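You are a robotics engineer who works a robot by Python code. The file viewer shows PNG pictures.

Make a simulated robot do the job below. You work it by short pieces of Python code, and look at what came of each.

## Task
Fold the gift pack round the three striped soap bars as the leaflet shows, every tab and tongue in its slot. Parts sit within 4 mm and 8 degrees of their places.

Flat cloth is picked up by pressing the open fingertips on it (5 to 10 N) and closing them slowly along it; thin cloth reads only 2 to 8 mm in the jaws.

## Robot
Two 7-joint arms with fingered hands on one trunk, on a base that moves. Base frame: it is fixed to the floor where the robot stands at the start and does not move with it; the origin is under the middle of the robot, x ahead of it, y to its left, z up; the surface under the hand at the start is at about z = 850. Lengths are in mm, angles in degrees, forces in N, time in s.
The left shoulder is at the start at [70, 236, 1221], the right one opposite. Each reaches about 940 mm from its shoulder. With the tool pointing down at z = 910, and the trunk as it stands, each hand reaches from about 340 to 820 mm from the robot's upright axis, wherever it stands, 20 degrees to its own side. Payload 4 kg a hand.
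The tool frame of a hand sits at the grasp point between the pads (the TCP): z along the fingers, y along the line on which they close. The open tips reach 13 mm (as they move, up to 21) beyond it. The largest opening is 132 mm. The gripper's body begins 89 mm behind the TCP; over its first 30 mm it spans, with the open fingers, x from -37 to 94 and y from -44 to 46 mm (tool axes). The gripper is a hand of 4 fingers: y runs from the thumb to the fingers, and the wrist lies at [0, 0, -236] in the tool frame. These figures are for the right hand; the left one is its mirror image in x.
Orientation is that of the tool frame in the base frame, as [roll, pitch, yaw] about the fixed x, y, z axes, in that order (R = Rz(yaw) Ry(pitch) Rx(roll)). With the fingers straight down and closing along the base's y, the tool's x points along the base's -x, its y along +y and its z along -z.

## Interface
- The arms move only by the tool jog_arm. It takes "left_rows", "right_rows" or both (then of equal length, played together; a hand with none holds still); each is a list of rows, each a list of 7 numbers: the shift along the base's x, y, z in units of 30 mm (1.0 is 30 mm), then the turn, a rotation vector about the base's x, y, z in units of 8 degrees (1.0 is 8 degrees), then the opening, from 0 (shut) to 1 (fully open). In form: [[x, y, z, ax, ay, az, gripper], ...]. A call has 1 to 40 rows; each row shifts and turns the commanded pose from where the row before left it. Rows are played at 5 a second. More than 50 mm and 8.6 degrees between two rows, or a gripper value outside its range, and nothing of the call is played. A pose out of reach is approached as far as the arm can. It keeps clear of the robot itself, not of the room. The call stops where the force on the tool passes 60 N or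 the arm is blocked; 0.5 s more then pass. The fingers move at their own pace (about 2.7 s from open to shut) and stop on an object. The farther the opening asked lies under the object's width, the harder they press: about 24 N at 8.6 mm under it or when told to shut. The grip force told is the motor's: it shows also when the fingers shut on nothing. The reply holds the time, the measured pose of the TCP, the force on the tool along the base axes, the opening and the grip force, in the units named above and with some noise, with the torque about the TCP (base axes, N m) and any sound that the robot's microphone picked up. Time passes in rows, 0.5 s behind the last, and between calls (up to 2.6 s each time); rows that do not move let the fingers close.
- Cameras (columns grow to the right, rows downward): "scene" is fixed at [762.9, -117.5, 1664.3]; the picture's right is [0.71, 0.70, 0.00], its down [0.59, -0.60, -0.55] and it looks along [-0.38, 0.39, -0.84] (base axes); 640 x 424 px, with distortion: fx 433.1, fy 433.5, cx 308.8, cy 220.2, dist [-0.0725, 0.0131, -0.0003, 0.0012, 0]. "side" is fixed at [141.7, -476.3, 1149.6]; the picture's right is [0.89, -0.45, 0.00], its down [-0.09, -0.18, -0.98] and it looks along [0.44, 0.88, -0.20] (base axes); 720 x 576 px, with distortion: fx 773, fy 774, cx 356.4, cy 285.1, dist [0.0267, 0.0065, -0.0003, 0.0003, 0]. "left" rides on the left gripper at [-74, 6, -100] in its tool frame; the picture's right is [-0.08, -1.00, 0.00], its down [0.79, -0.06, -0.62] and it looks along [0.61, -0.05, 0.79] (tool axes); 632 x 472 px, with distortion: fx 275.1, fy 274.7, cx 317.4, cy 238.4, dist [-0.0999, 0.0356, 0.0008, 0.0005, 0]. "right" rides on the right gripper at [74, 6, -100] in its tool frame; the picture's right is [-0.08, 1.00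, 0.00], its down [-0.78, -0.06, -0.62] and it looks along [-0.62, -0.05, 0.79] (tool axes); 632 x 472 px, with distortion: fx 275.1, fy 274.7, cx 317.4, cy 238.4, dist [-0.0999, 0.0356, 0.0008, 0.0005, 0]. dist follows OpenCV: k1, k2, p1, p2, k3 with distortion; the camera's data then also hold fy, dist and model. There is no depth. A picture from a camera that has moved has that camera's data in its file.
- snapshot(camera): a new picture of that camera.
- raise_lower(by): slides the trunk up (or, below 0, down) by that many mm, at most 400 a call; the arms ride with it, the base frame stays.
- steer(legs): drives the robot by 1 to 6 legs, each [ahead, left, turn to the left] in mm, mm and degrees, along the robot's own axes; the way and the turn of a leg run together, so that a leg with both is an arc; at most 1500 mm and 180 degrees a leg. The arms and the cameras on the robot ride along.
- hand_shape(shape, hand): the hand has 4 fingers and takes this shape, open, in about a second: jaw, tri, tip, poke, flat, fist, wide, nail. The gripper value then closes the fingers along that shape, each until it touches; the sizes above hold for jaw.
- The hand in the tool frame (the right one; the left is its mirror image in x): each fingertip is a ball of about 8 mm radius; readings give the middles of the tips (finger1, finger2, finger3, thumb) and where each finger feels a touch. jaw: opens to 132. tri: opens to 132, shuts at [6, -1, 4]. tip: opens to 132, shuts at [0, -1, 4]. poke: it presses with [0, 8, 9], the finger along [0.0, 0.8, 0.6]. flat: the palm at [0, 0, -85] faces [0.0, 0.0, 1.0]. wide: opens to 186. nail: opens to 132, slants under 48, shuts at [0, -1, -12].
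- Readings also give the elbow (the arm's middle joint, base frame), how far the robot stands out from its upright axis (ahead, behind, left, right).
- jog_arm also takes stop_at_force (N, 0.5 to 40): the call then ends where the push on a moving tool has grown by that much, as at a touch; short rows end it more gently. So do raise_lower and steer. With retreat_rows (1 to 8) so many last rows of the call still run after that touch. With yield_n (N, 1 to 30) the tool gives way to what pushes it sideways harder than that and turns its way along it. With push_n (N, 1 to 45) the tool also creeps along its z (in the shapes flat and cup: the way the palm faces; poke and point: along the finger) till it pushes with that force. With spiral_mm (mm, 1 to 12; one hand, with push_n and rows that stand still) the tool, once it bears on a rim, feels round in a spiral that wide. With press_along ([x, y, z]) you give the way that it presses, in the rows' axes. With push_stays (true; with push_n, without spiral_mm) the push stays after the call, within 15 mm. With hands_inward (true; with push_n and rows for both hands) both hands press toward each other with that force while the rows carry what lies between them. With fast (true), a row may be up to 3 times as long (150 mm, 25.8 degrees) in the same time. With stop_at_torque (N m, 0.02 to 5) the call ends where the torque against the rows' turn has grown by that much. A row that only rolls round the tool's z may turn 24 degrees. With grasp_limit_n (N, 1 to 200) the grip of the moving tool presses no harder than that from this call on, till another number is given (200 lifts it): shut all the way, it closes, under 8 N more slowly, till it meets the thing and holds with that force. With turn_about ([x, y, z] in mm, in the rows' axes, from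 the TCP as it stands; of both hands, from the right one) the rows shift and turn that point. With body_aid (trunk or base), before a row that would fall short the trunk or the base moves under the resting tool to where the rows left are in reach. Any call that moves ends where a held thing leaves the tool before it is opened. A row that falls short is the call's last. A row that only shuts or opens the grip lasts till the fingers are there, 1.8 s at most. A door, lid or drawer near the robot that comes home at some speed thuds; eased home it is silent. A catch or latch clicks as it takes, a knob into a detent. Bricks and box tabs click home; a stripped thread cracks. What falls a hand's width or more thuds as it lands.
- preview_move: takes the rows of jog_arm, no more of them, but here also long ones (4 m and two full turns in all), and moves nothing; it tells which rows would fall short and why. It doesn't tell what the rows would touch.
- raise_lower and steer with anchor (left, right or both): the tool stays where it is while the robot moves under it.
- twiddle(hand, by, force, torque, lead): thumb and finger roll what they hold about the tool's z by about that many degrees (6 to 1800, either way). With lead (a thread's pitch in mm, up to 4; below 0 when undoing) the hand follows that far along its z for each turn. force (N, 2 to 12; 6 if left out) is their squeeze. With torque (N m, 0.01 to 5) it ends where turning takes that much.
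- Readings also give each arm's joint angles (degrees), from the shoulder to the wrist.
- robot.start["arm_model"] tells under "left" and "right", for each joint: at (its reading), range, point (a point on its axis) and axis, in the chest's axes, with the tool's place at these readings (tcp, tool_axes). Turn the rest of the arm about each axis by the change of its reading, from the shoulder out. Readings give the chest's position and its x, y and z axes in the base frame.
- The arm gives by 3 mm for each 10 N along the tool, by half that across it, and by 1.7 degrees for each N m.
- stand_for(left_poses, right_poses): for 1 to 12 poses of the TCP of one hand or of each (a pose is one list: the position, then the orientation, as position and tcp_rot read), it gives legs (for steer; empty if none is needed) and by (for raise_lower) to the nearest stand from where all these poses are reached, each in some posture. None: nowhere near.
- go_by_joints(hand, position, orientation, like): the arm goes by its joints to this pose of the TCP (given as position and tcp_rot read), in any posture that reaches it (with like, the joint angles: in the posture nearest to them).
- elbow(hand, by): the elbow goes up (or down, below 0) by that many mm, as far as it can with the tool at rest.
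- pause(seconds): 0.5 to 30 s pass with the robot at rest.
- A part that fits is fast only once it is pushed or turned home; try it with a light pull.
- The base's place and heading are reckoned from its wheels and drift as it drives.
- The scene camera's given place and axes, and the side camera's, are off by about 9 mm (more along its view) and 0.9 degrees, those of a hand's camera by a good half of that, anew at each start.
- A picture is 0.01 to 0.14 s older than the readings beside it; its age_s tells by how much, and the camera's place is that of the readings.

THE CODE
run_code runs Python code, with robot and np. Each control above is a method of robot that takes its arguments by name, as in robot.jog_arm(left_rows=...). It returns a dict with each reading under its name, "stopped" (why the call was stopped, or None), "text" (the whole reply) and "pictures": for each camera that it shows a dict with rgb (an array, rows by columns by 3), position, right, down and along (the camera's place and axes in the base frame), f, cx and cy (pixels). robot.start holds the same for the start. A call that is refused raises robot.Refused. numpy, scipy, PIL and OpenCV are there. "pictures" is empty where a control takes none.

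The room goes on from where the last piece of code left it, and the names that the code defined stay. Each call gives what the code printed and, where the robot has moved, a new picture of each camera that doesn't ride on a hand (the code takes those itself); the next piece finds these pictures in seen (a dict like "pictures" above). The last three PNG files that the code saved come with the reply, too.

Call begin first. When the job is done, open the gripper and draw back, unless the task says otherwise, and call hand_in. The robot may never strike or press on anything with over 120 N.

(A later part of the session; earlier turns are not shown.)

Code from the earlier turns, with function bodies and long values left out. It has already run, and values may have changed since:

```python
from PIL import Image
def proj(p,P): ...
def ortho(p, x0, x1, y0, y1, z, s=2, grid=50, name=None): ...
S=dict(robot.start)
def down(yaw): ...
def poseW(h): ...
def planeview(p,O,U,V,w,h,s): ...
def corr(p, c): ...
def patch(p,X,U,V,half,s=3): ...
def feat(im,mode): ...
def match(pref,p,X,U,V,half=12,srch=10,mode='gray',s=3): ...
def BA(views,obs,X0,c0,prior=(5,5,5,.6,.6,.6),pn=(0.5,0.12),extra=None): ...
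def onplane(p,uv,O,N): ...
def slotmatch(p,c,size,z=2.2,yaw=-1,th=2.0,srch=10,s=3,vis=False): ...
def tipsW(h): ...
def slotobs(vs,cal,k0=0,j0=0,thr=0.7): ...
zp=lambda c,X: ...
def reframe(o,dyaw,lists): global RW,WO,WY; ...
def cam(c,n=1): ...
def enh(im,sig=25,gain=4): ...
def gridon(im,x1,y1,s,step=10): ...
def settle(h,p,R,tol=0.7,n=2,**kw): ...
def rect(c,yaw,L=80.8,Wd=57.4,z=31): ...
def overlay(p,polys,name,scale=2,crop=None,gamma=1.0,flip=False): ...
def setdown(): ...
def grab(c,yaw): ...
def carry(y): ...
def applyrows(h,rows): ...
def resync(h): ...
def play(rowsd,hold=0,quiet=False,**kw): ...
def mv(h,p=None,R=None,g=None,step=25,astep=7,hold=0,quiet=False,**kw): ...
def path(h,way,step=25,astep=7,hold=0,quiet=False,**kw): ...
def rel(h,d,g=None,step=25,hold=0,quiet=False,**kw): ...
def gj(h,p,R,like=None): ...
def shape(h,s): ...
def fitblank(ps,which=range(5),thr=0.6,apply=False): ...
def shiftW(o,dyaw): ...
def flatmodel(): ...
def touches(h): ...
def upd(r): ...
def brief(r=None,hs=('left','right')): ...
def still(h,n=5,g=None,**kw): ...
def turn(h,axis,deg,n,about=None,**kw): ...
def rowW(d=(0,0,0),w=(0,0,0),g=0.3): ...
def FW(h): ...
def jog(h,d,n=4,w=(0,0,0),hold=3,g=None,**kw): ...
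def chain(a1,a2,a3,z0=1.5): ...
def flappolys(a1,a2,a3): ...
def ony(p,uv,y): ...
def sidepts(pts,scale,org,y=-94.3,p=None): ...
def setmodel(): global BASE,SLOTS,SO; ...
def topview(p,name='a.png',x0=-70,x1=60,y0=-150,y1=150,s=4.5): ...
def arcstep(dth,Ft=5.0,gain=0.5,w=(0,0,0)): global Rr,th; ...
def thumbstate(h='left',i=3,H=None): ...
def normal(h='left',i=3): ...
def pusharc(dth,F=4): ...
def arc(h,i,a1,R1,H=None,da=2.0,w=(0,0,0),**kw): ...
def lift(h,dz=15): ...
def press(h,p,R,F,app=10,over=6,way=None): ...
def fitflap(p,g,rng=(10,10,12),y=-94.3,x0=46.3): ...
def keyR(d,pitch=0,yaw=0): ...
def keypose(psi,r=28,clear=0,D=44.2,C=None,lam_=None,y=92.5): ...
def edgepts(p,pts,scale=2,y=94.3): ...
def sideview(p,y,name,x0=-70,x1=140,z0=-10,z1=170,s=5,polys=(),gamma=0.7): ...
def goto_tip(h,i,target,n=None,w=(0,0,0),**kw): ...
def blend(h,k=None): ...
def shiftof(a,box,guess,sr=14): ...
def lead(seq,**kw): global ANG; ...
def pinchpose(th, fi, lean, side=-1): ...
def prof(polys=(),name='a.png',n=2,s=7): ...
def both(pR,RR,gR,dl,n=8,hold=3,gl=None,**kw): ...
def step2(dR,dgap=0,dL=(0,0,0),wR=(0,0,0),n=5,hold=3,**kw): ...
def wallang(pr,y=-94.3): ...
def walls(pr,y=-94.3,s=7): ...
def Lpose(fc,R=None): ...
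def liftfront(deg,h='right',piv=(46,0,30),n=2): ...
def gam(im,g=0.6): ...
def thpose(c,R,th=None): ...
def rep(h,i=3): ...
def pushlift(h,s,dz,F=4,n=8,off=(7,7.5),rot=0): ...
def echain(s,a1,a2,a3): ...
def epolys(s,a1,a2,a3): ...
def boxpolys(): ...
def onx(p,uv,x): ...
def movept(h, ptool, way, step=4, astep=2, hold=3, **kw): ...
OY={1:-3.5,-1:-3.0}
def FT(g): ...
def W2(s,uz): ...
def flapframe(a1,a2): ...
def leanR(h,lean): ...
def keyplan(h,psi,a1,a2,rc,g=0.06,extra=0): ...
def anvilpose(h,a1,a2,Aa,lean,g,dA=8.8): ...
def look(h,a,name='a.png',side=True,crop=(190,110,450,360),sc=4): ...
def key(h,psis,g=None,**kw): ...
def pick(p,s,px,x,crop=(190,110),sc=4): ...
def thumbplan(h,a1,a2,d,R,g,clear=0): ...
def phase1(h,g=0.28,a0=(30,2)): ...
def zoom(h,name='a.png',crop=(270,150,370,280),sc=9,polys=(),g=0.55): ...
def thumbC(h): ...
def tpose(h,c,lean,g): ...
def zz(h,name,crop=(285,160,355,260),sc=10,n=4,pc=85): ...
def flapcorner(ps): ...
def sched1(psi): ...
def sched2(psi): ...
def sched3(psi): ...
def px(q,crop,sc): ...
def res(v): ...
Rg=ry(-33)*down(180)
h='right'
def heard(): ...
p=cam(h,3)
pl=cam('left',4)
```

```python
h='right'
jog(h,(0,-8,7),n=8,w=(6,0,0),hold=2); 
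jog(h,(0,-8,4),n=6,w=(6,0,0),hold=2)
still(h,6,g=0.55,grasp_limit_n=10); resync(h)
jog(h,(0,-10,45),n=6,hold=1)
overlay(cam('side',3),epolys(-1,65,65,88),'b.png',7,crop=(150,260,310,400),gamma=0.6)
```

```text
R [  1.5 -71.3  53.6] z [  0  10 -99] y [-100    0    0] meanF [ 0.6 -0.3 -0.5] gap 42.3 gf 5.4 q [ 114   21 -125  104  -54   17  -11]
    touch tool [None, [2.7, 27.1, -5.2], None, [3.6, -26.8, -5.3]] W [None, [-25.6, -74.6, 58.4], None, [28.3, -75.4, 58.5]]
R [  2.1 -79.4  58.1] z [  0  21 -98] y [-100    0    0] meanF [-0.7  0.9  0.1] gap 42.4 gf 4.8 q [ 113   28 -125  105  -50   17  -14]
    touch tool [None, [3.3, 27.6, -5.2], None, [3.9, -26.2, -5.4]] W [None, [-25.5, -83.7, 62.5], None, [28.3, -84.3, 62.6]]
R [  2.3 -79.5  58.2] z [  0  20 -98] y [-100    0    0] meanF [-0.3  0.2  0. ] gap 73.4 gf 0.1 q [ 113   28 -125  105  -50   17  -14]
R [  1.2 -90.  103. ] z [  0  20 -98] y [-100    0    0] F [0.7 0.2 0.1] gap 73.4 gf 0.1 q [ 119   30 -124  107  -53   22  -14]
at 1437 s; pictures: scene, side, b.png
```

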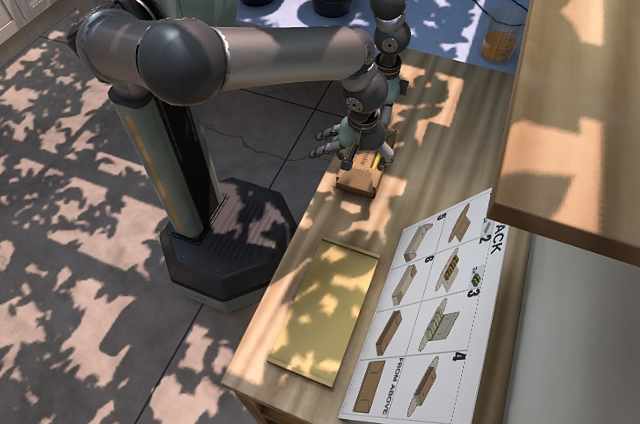

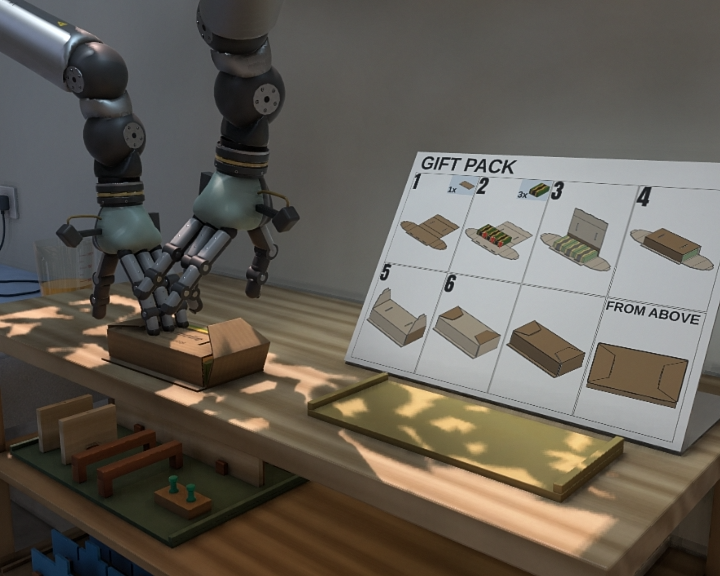

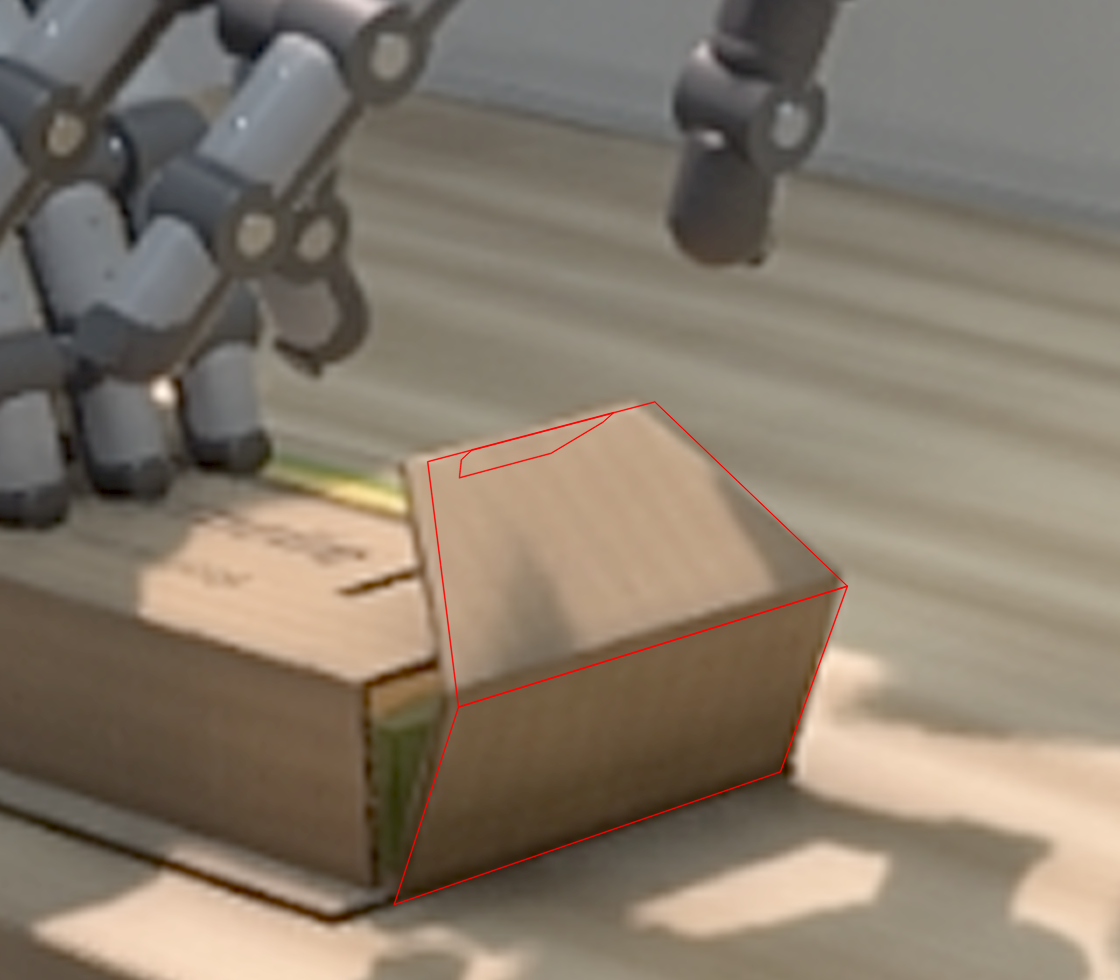

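```python
h='right'
path(h,[([0,-130,130],down(90),None),([0,-140,130],down(0),None)],step=10,astep=6,hold=1)
shape(h,'jaw'); resync(h)
h='left'
resync(h); upd(robot.jog_arm(left_rows=[rowW((0,0,3.5),g=1.0)]*6+[rowW(g=1.0)]*2)); resync(h)
R=leanR(h,-6); pLh=np.array([-2,31,44.0])-R.apply([0,74,4.7]); print(pLh)
press(h,pLh,R,15); print(tipsW(h).round(1))
h='right'
still(h,10,g=0.40,quiet=True)
mv(h,[1,-92,100],leanR(h,8),step=8,astep=3,hold=4)
pA=cam(h,5); overlay(pA,epolys(-1,69,66,88),'a.png',5,crop=(210,90,400,290),gamma=0.7)
mv(h,[1,-100,96],leanR(h,-20),step=8,astep=3,hold=4)
pB=cam(h,5); overlay(pB,epolys(-1,69,66,88),'b.png',5,crop=(210,90,400,290),gamma=0.7)
```

```text
R [   1.2 -140.2  129.3] z [   1    0 -100] y [  0 100   0] F [-0.6 -0.2 -0.2] gap 73.4 gf 0.1 q [ 118   30 -116  105  -72   20   71]
[ -2.  105.1  40.9]
L [ -1.6 103.1  40.9] z [  0 -14 -99] y [ -1 -99  14] meanF [-1.7  2.8 11.7] gap 131.6 gf 0.1 q [ 110   26 -122  106  -55   12   81]
    touch tool [[-23.1, 73.1, 11.1], [0.0, 73.7, 11.1], [22.8, 73.7, 10.6], None] W [[-25.2, 29.3, 40.2], [-2.1, 28.6, 40.4], [20.7, 28.5, 41.0], None]
[[-25.5  28.3  47.4]
 [ -2.1  28.2  46.9]
 [ 19.8  28.4  46.9]
 [ -0.6 178.1  26.6]]
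R [  0.1 -90.7 100.9] z [ -1 -14 -99] y [  0  99 -14] meanF [-0.  -0.3  0.1] gap 53.1 gf 0.1 q [ 116   15 -119  100  -72   20   78]
R [   0.8 -101.    97.4] z [  0  34 -94] y [ 0 94 34] meanF [ 0.   0.  -0.1] gap 53.1 gf 0.0 q [ 112   40 -116  108  -55   20   69]
at 1459 s; pictures: scene, side, a.png, b.png
```

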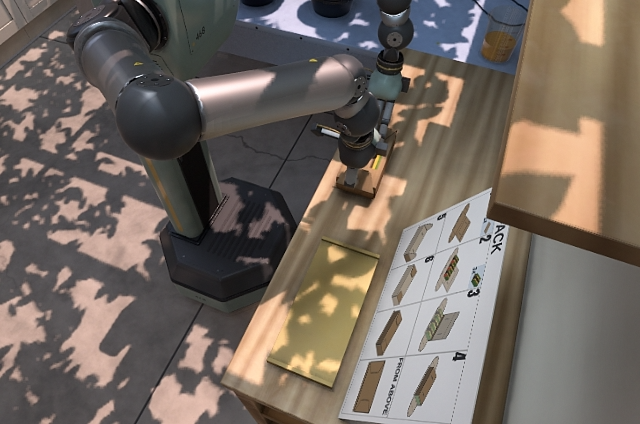

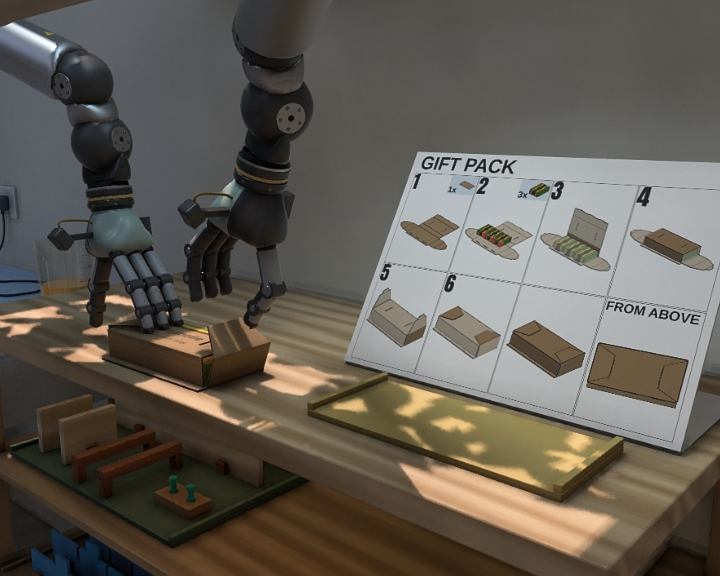

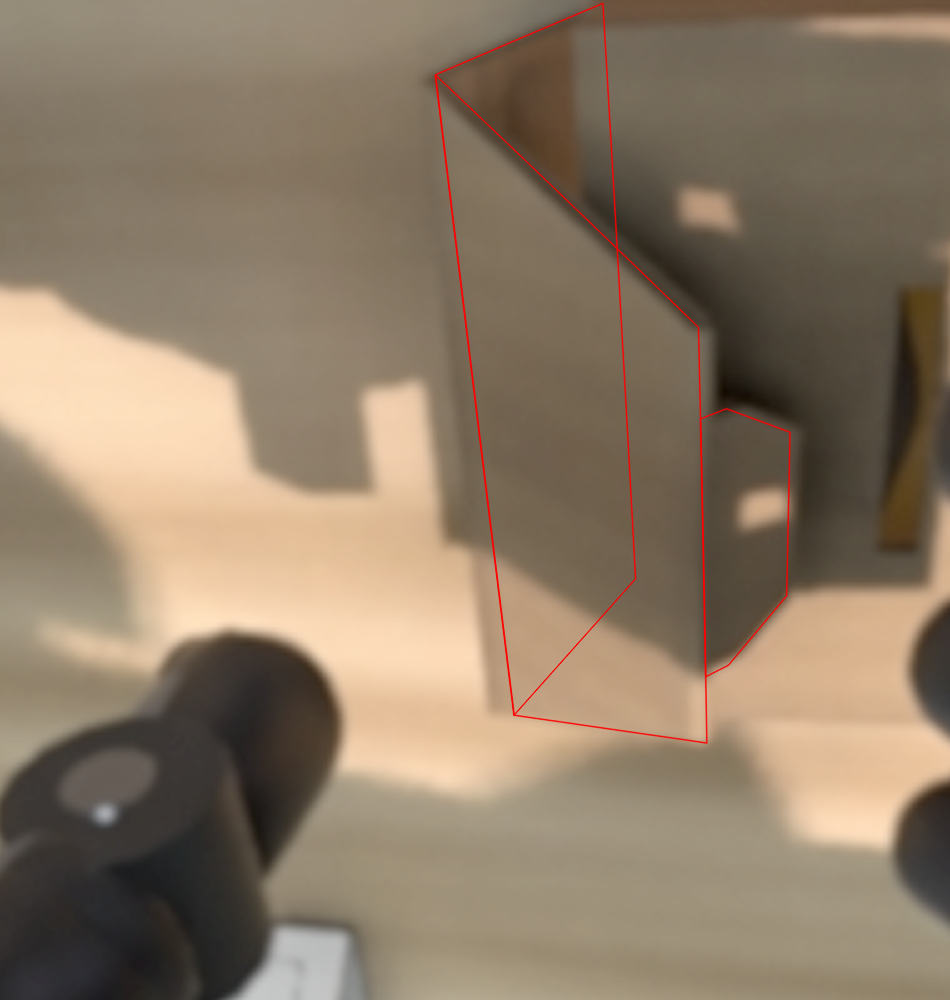

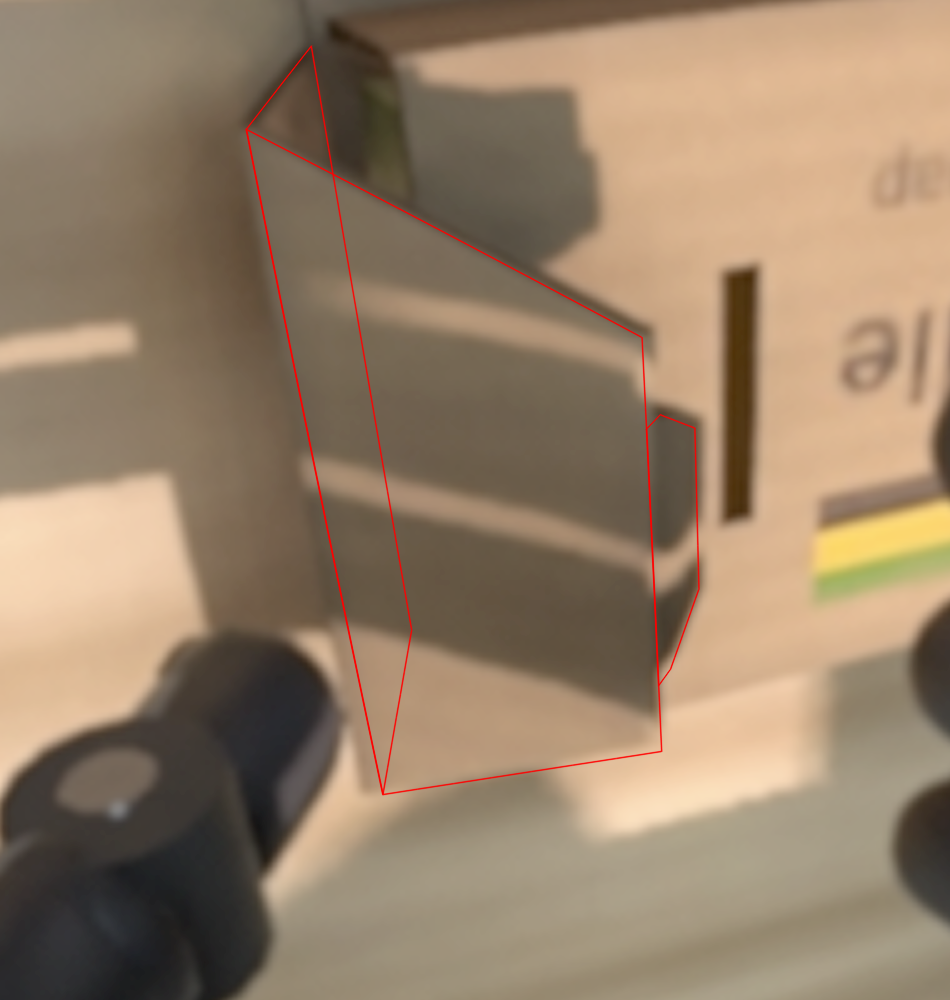

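```python
OY[-1]=-4.7
still(h,3,g=0.28,quiet=True)
path(h,[thumbplan(h,69,66,30,leanR(h,-10),0.28,8)],step=4,astep=2,hold=1,quiet=True)
path(h,[thumbplan(h,a1,a2,d,leanR(h,l),0.28) for a1,a2,d,l in ((69,66,30,-10),(75,68,30,-7),(81,70,30,-4),(86,72,30,-2))],step=1.5,astep=1.5,hold=4); rep(h)
p=zoom(h,'a.png',crop=(200,110,390,290),sc=6)
overlay(cam('side',3),epolys(-1,86,73,88),'b.png',7,crop=(150,260,310,400),gamma=0.6)
```

```text
R [  0.3 -50.4  67. ] z [   0    4 -100] y [  0 100   4] meanF [-0.3 -0.4  1. ] gap 37.0 gf 0.2 q [ 111   18 -117  100  -64   16   80]
    touch tool [None, None, None, [-3.5, -30.8, 14.2]] W [None, None, None, [3.8, -80.6, 51.7]]
r c [  0.2 -78.5  62.4] F [-0.3 -0.4  1. ] n [  3.6  -2.1 -10.7] [3] None []
at 1468 s; pictures: scene, side, a.png, b.png
```

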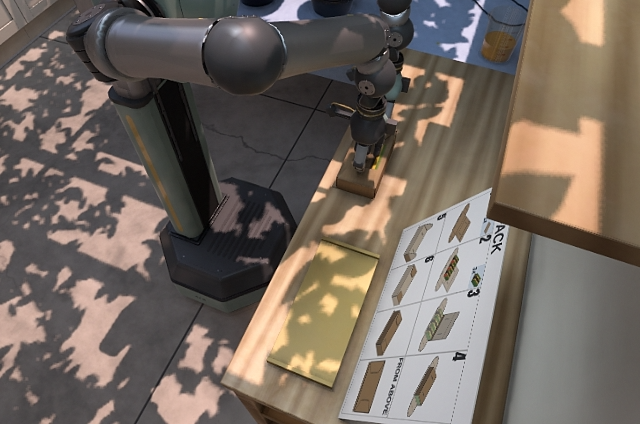

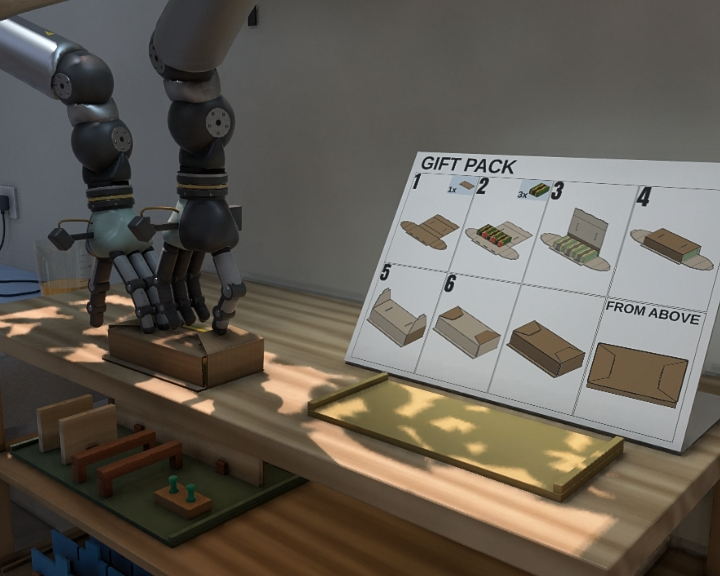

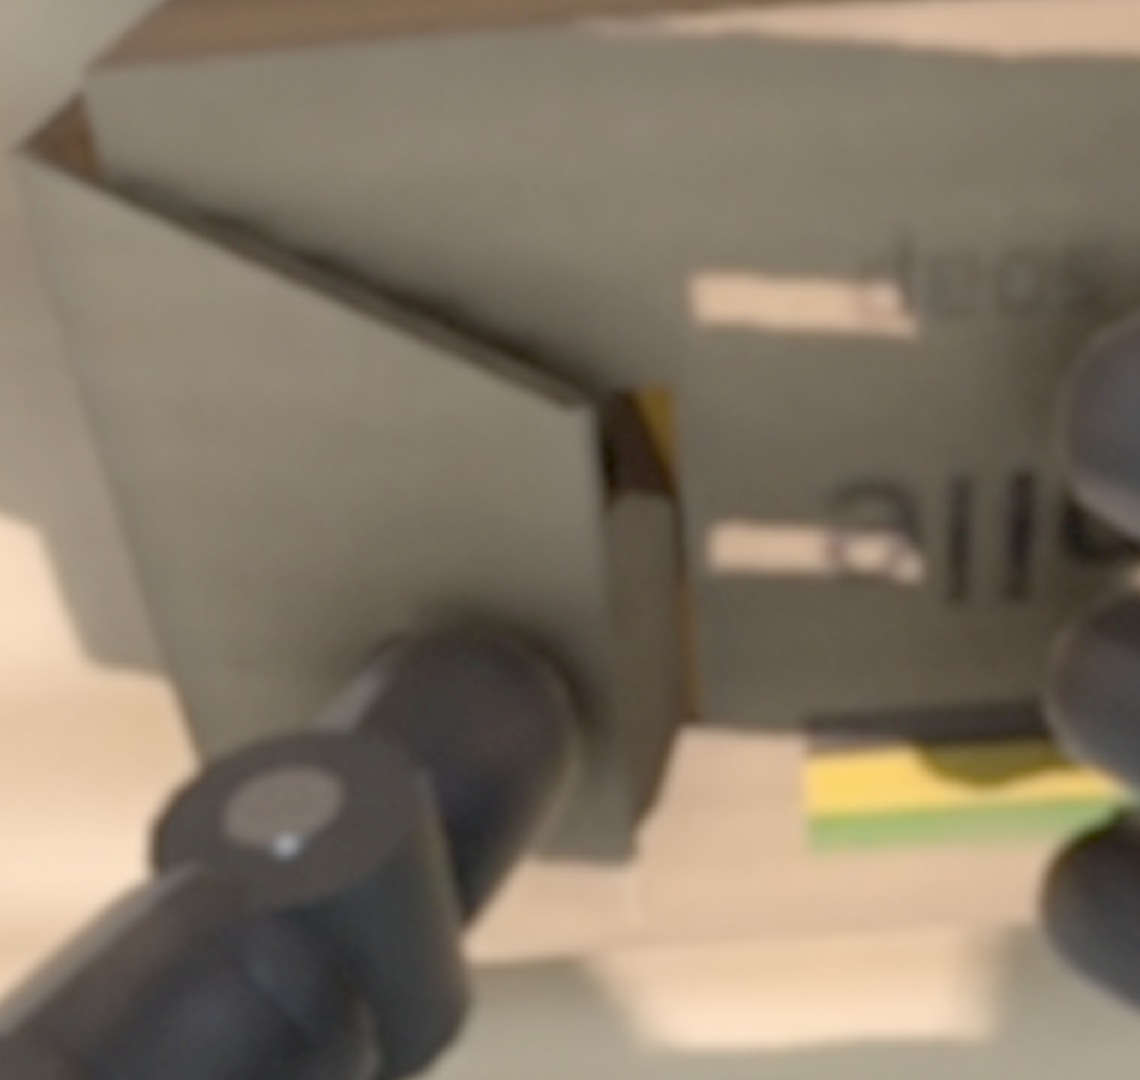

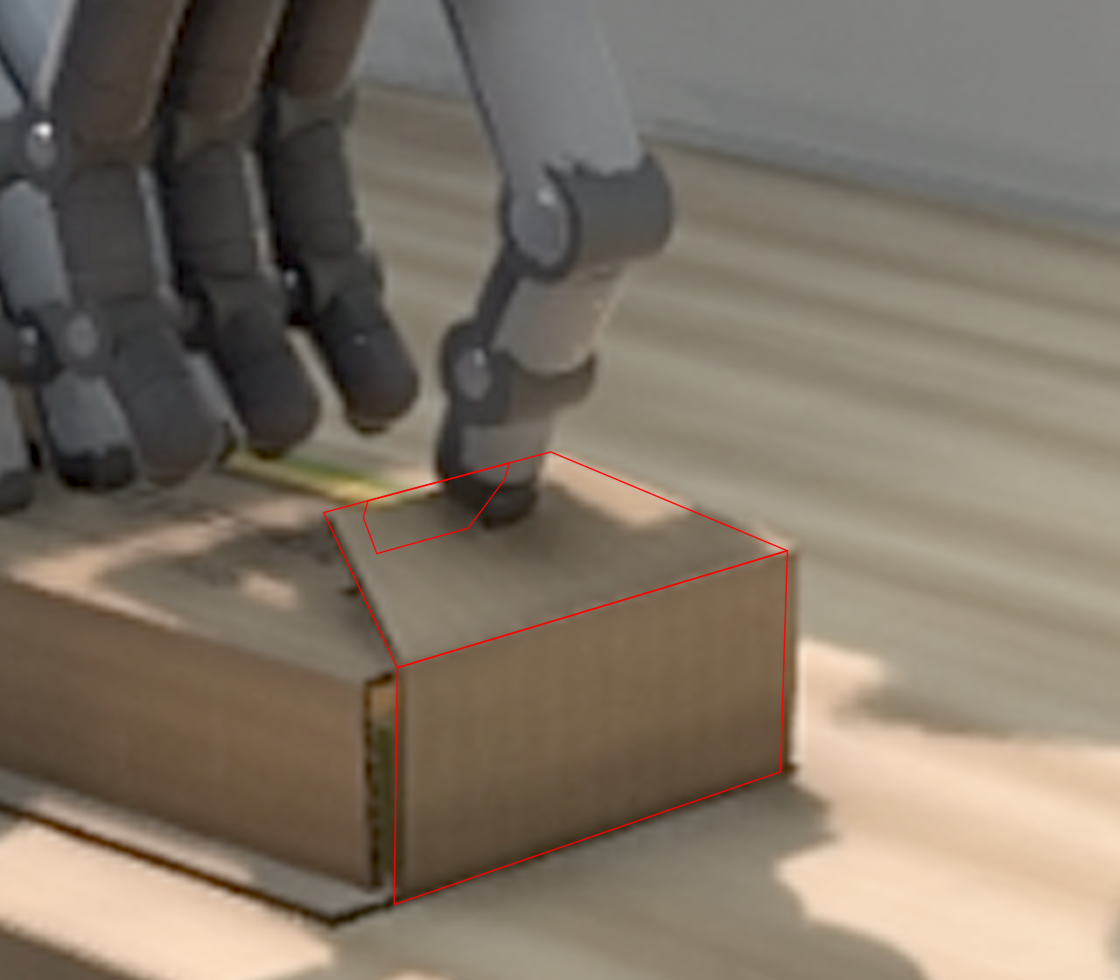

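```python
for i in range(3):
    jog(h,(0,0.0,-1.2),n=2,hold=4,quiet=True); rep(h); print(flapcorner(cam('side',2)))
    if FW(h)[2]>4.5: break
p=zoom(h,'a.png',crop=(200,110,390,290),sc=6)
overlay(cam('side',3),epolys(-1,87,82,88),'b.png',7,crop=(150,260,310,400),gamma=0.6)
```

```text
r c [ -0.2 -78.3  61.4] F [0.5 0.1 1.6] n [  2.9  -2.7 -10.7] [3] None []
[339.6 344.2 344.2]
r c [ -0.2 -78.2  60.4] F [-0.2 -0.   1.4] n [  3.9  -4.5 -10.7] [3] None []
[340.2 344.1 344.5]
r c [ -0.  -78.2  60.5] F [ 0.5 -0.2  1.5] n [  2.8  -2.2 -11. ] [3] None []
[339.1 343.8 345.4]
at 1473 s; pictures: scene, side, a.png, b.png
```

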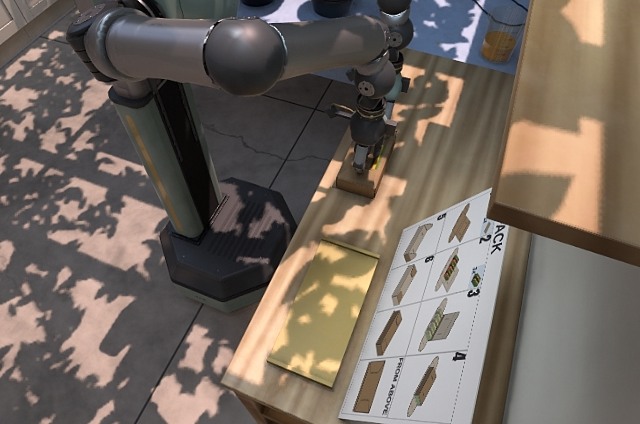

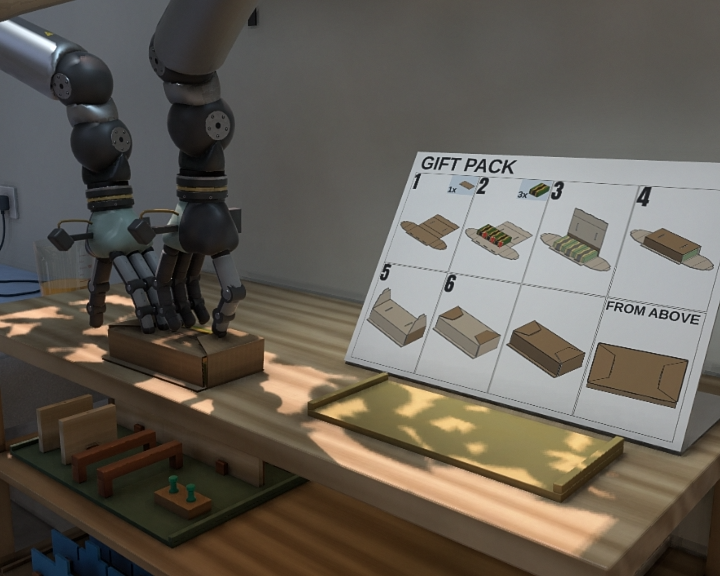

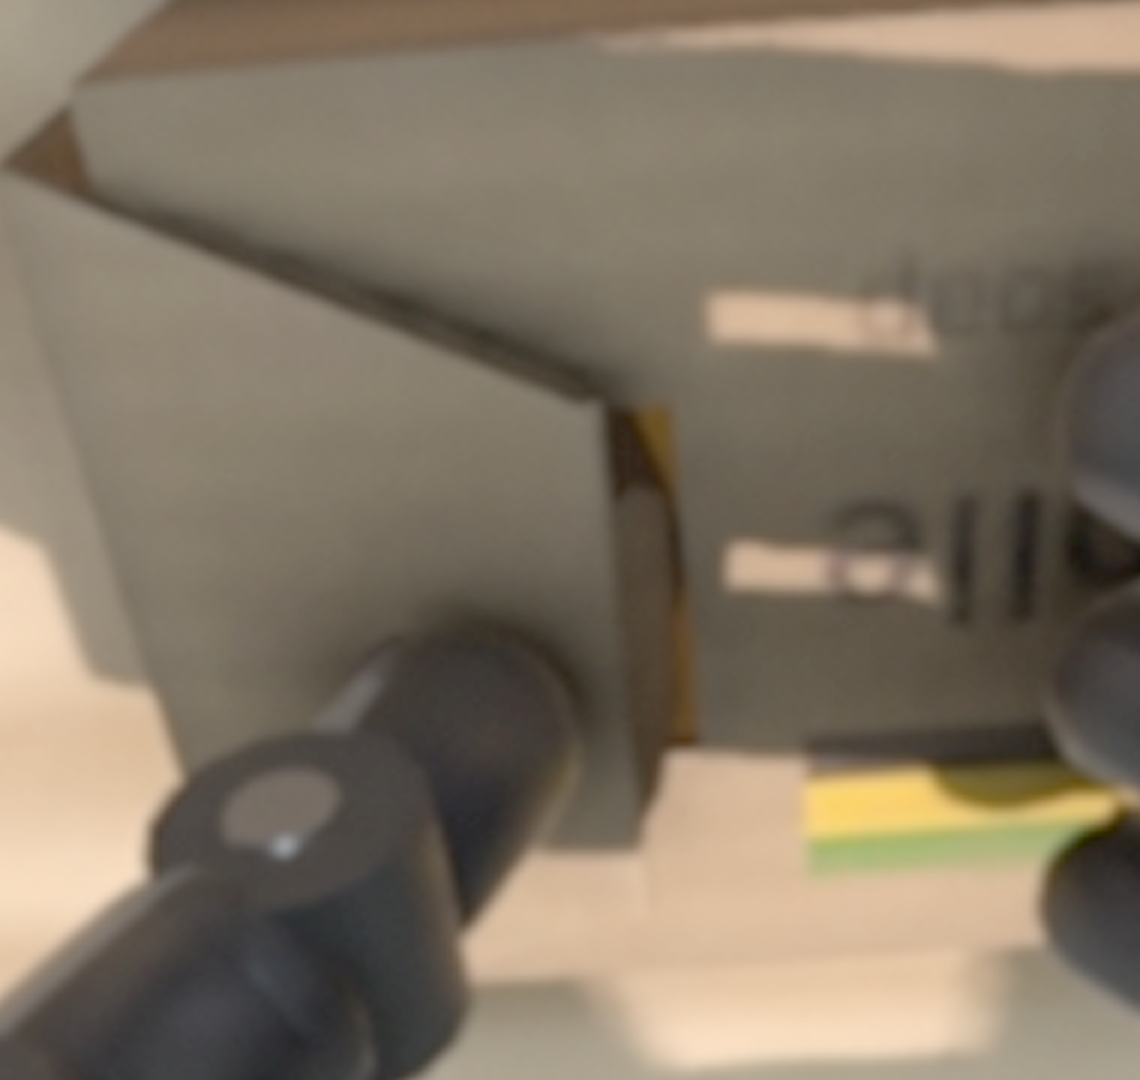

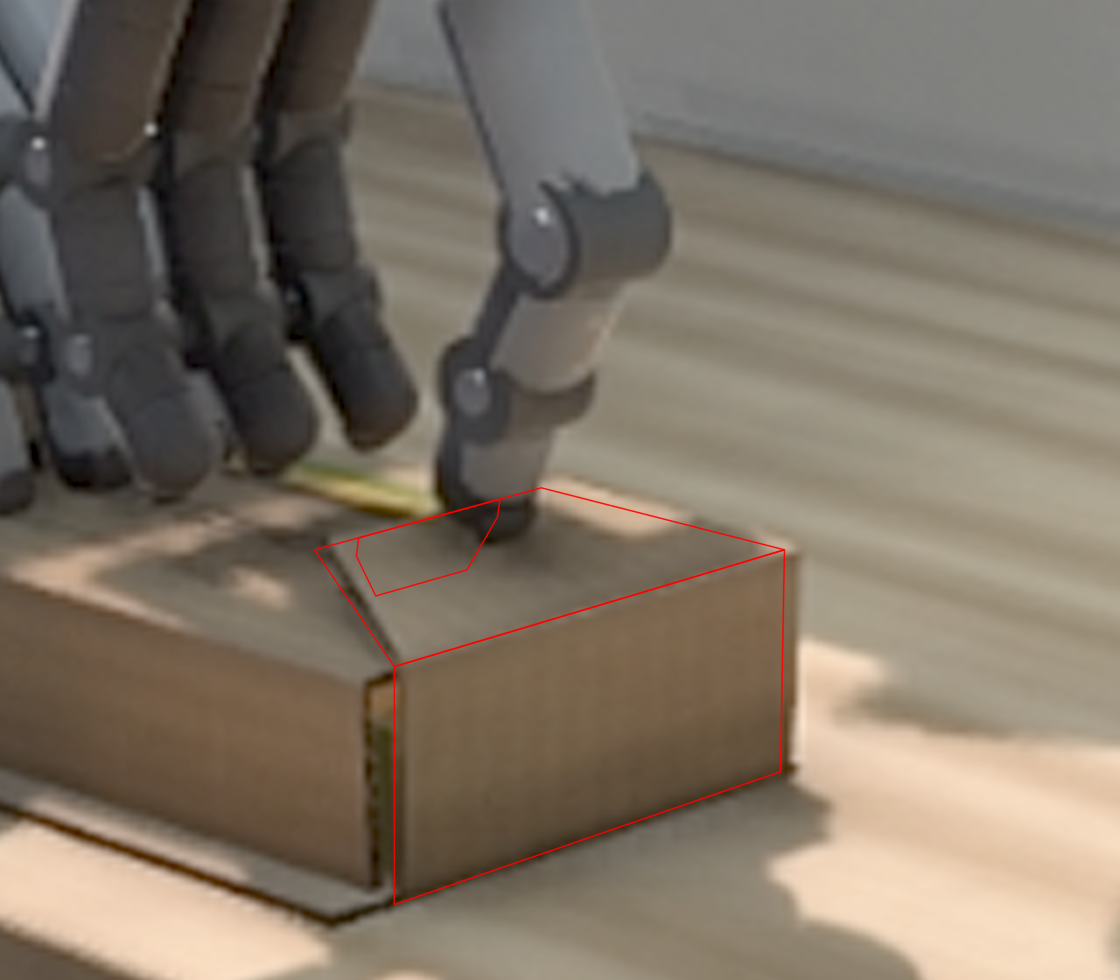

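```python
c=thumbC(h); print(c)
path(h,[tpose(h,c+[0,1.5,-1.3],-2,0.28)],step=0.7,hold=3,quiet=True); rep(h)
path(h,[tpose(h,c+[0,7,-0.9],-4,0.28),tpose(h,c+[0,13,0.0],-6,0.28)],step=1.2,astep=1,hold=4,quiet=True); rep(h); print(tipsW(h).round(1))
p=zoom(h,'a.png',crop=(160,110,390,290),sc=5)
overlay(cam('side',3),epolys(-1,90,81,88),'b.png',7,crop=(150,260,310,400),gamma=0.6)
```

```text
[  0.8 -79.6  59.8]
r c [  0.8 -76.4  59.2] F [-0.6  0.1  2. ] n [  0.4  -3.4 -10.1] [3] None []
r c [  0.5 -63.   60.4] F [-0.6 -0.1  0.4] n [  3.   -2.3 -11. ] [3] None []
[[-23.2  -8.   62.9]
 [  0.5  -8.5  63.4]
 [ 24.1  -8.5  64. ]
 [  0.5 -63.   60.4]]
at 1478 s; pictures: scene, side, a.png, b.png
```

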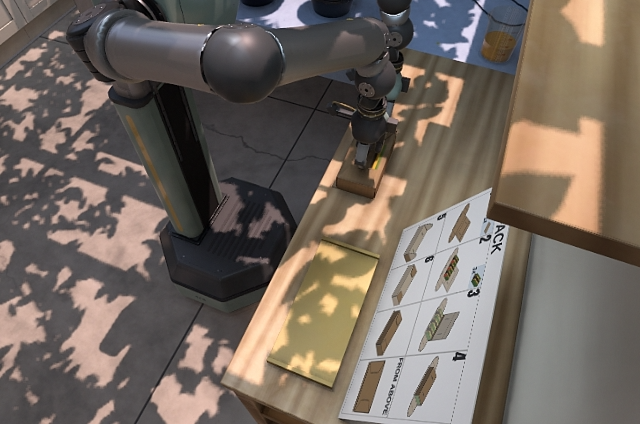

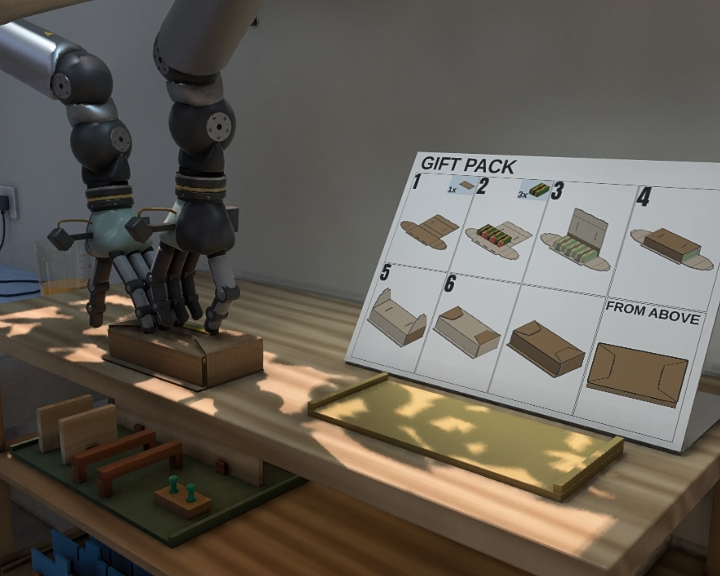

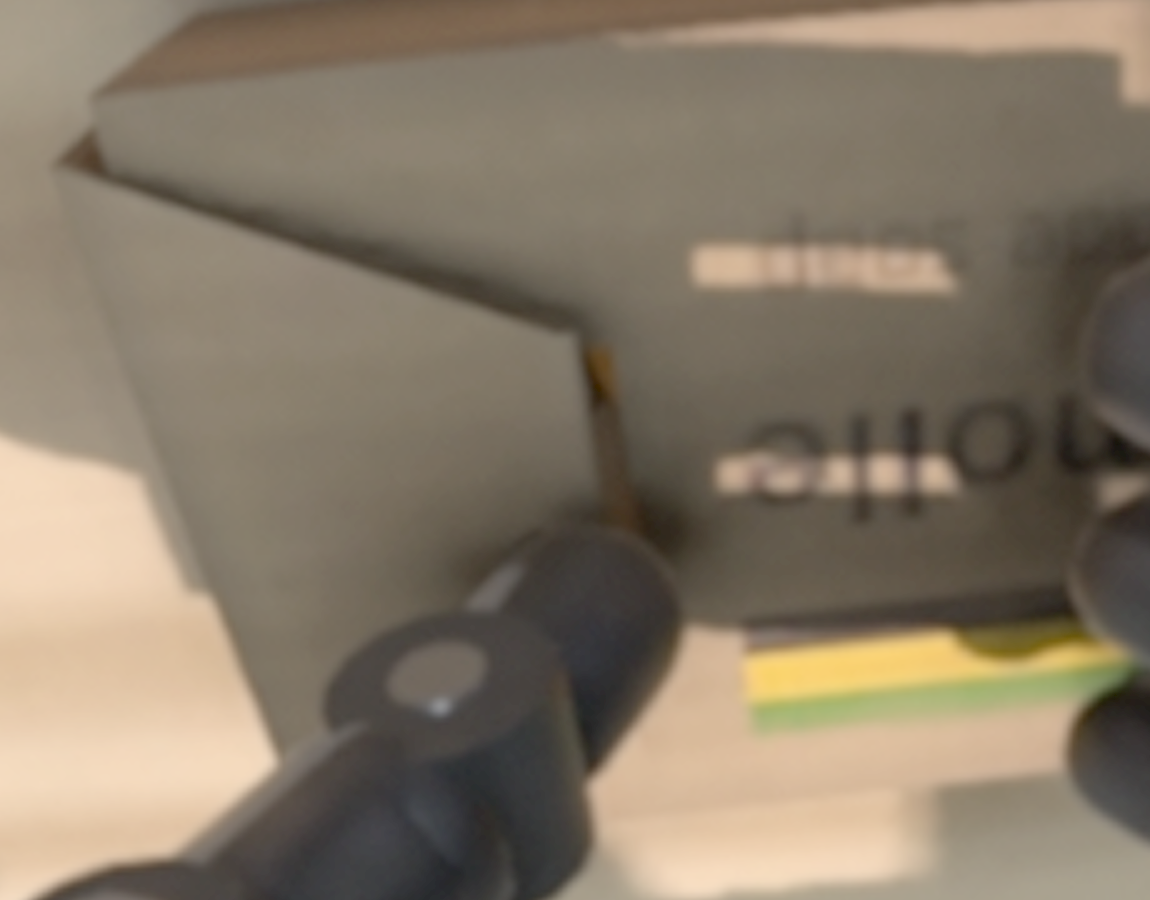

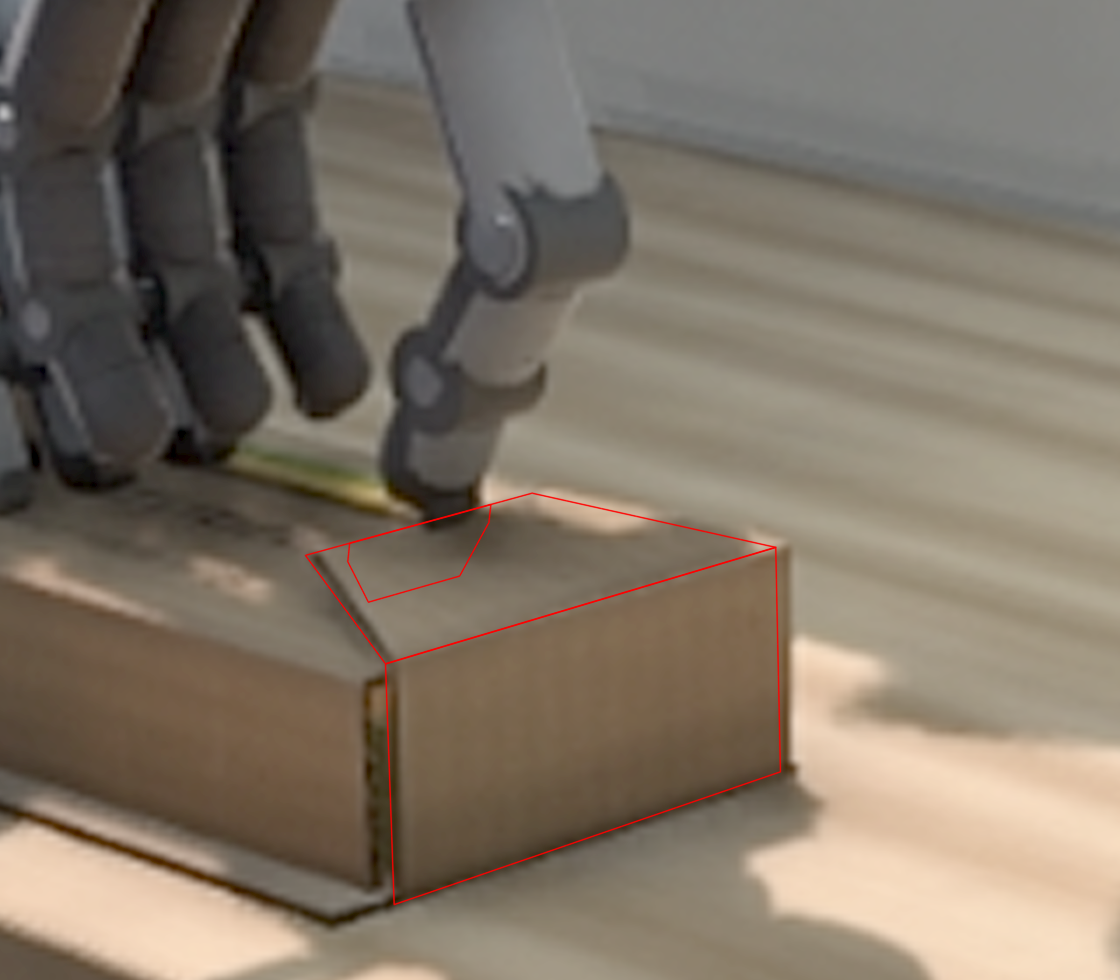

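```python
jog(h,(0,1.0,-8.5),n=1,hold=6,quiet=True); rep(h)
resync(h)
still(h,10,push_n=10,press_along=[0,0,-1]); rep(h); print(flapcorner(cam('side',3)))
upd(robot.jog_arm(right_rows=[rowW((0,0,1.5),g=0.28)]*7+[rowW((0,0,6),g=0.28)]*3+[rowW(g=0.28)]*3)); resync(h); rep(h); print(flapcorner(cam('side',3)))
p=zoom(h,'a.png',crop=(180,110,390,290),sc=5)
overlay(cam('side',4),[],'b.png',8,crop=(180,320,275,395),gamma=0.6)
```

```text
r c [  0.7 -61.   53.5] F [-2.1  0.   7.1] n [ -1.7  -3.7 -10.2] [3] None ['heard: click']
R [  0.7 -35.   60.4] z [   0   10 -100] y [  0 100  10] meanF [-2.7  0.8 10.3] gap 36.2 gf 0.1 q [ 109   18 -116  100  -62   15   79]
    touch tool [None, None, None, [3.1, -31.8, 14.0]] W [None, None, None, [-2.3, -65.2, 43.4]]
r c [  0.6 -62.7  53.8] F [-2.7  0.8 10.3] n [ -2.9  -2.5 -10.4] [3] None []
[346.7 348.5 350.2]
r c [  1.  -64.8  79.5] F [ 0.2 -0.1  0. ] n None [] None []
[343.5 346.  348.2]
at 1484 s; pictures: scene, side, a.png, b.png
```

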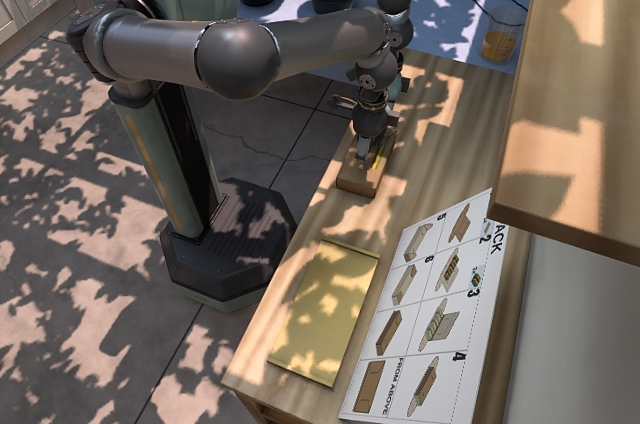

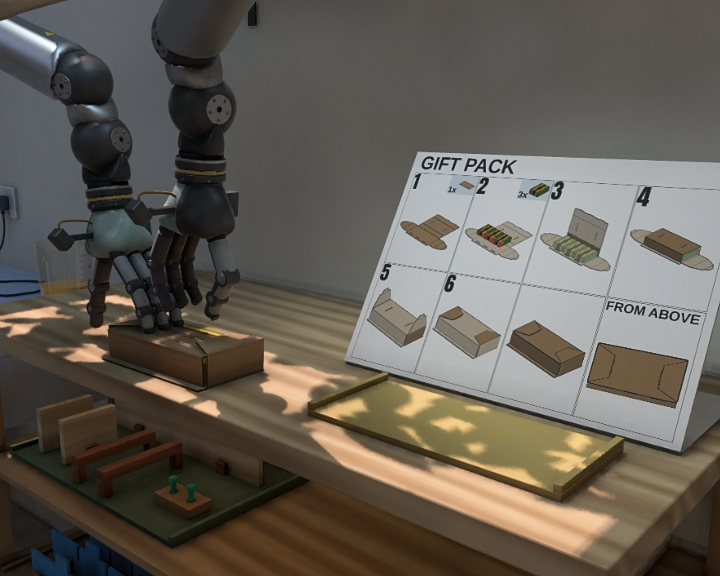

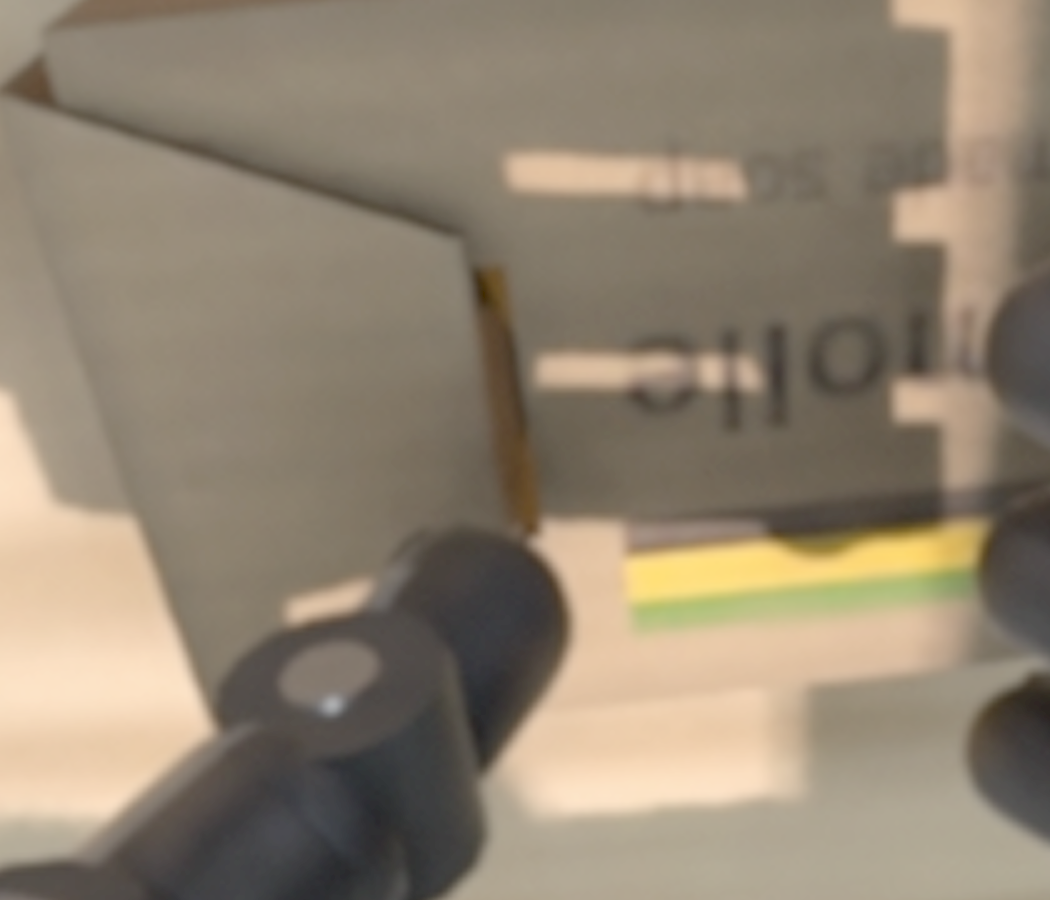

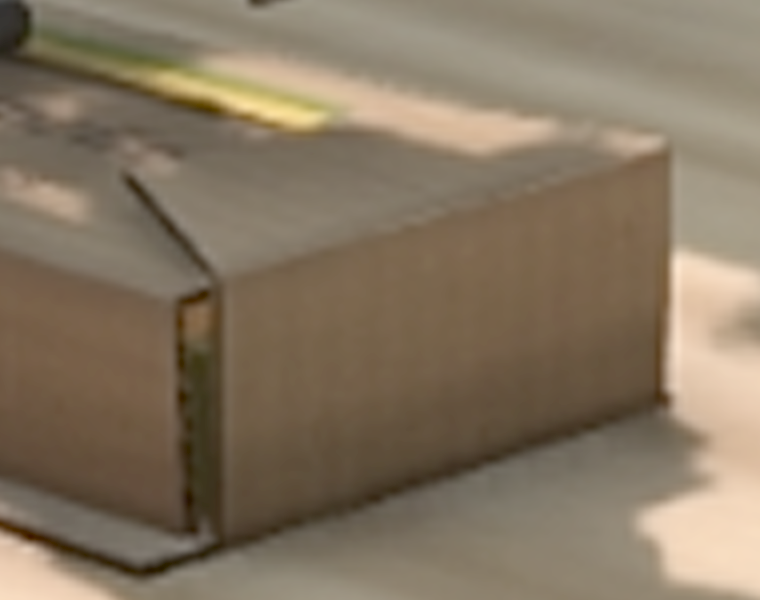

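```python
mv('right',[0,-90,110],leanR('right',-6),step=8,quiet=True)
mv('right',[-40,-230,170],down(0),step=15,astep=3,hold=1,quiet=True)
h='left'
resync(h); upd(robot.jog_arm(left_rows=[rowW((0,0,3),g=1.0)]*6+[rowW((0,0,7),g=1.0)]*4+[rowW(g=1.0)]*2)); resync(h)
def topviews(name):
    views={}
    for k,y in (('L1',40),('L2',25),('R2',-36),('R1',-51)):
        mv(h,[0,y,70],down(180),step=8,astep=2,hold=4,quiet=True); views[k]=cam(h,6)
    ims=[]
    for k,pp in views.items():
        yc=-59.5 if k[0]=='R' else 47
        im=ortho(pp,-30,30,yc-10,yc+10,41.2,s=16,grid=0); im=np.clip((im/255.)**0.5*255*1.15,0,255).astype(np.uint8)
        if k[0]=='R': im=im[:,::-1]
        ims.append(np.ascontiguousarray(im)); print(k,pp['position'])
    Image.fromarray(np.hstack(ims)).save(name); return views
mv(h,[0,80,85],down(180),step=8,astep=2,quiet=True)
views=topviews('a.png')
path(h,[([-60,-55,100],down(180),None),([-108,-60,90],Rg,None),([-108,-60,40],Rg,None)],step=10,astep=3,hold=4)
pR_=cam(h,8)
mv(h,[-108,50,40],Rg,step=10,astep=3,hold=4)
pL=cam(h,8)
ims=[]
for pp,y0 in ((pL,103),(pR_,-37)):
    im=planeview(pp,np.array([-24.,y0,62]),np.array([0,-1.,0]),np.array([0,0,-1.]),75,40,16); im=np.clip((im/255.)**0.6*255,0,255).astype(np.uint8); ims.append(im)
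ims[1]=ims[1][:,::-1]
Image.fromarray(np.vstack(ims)).save('b.png')
```

```text
L1 [-65.9  39.7 166.6]
L2 [-69.   25.6 166.6]
R2 [-68.8 -35.9 167.1]
R1 [-68.  -50.8 165.8]
L [-108.2  -60.9   39.3] z [ 54   0 -84] y [   0 -100    0] meanF [ 0.  -0.  -0.2] gap 131.7 gf 0.0 q [ 114  -21 -117  118  -73  -17  140]
L [-108.2   50.2   39. ] z [ 54   0 -84] y [   0 -100    0] meanF [-0.   0.1  0. ] gap 131.7 gf 0.1 q [ 115   -9 -123  135  -73  -27  144]
at 1509 s; pictures: scene, side, a.png, b.png
```

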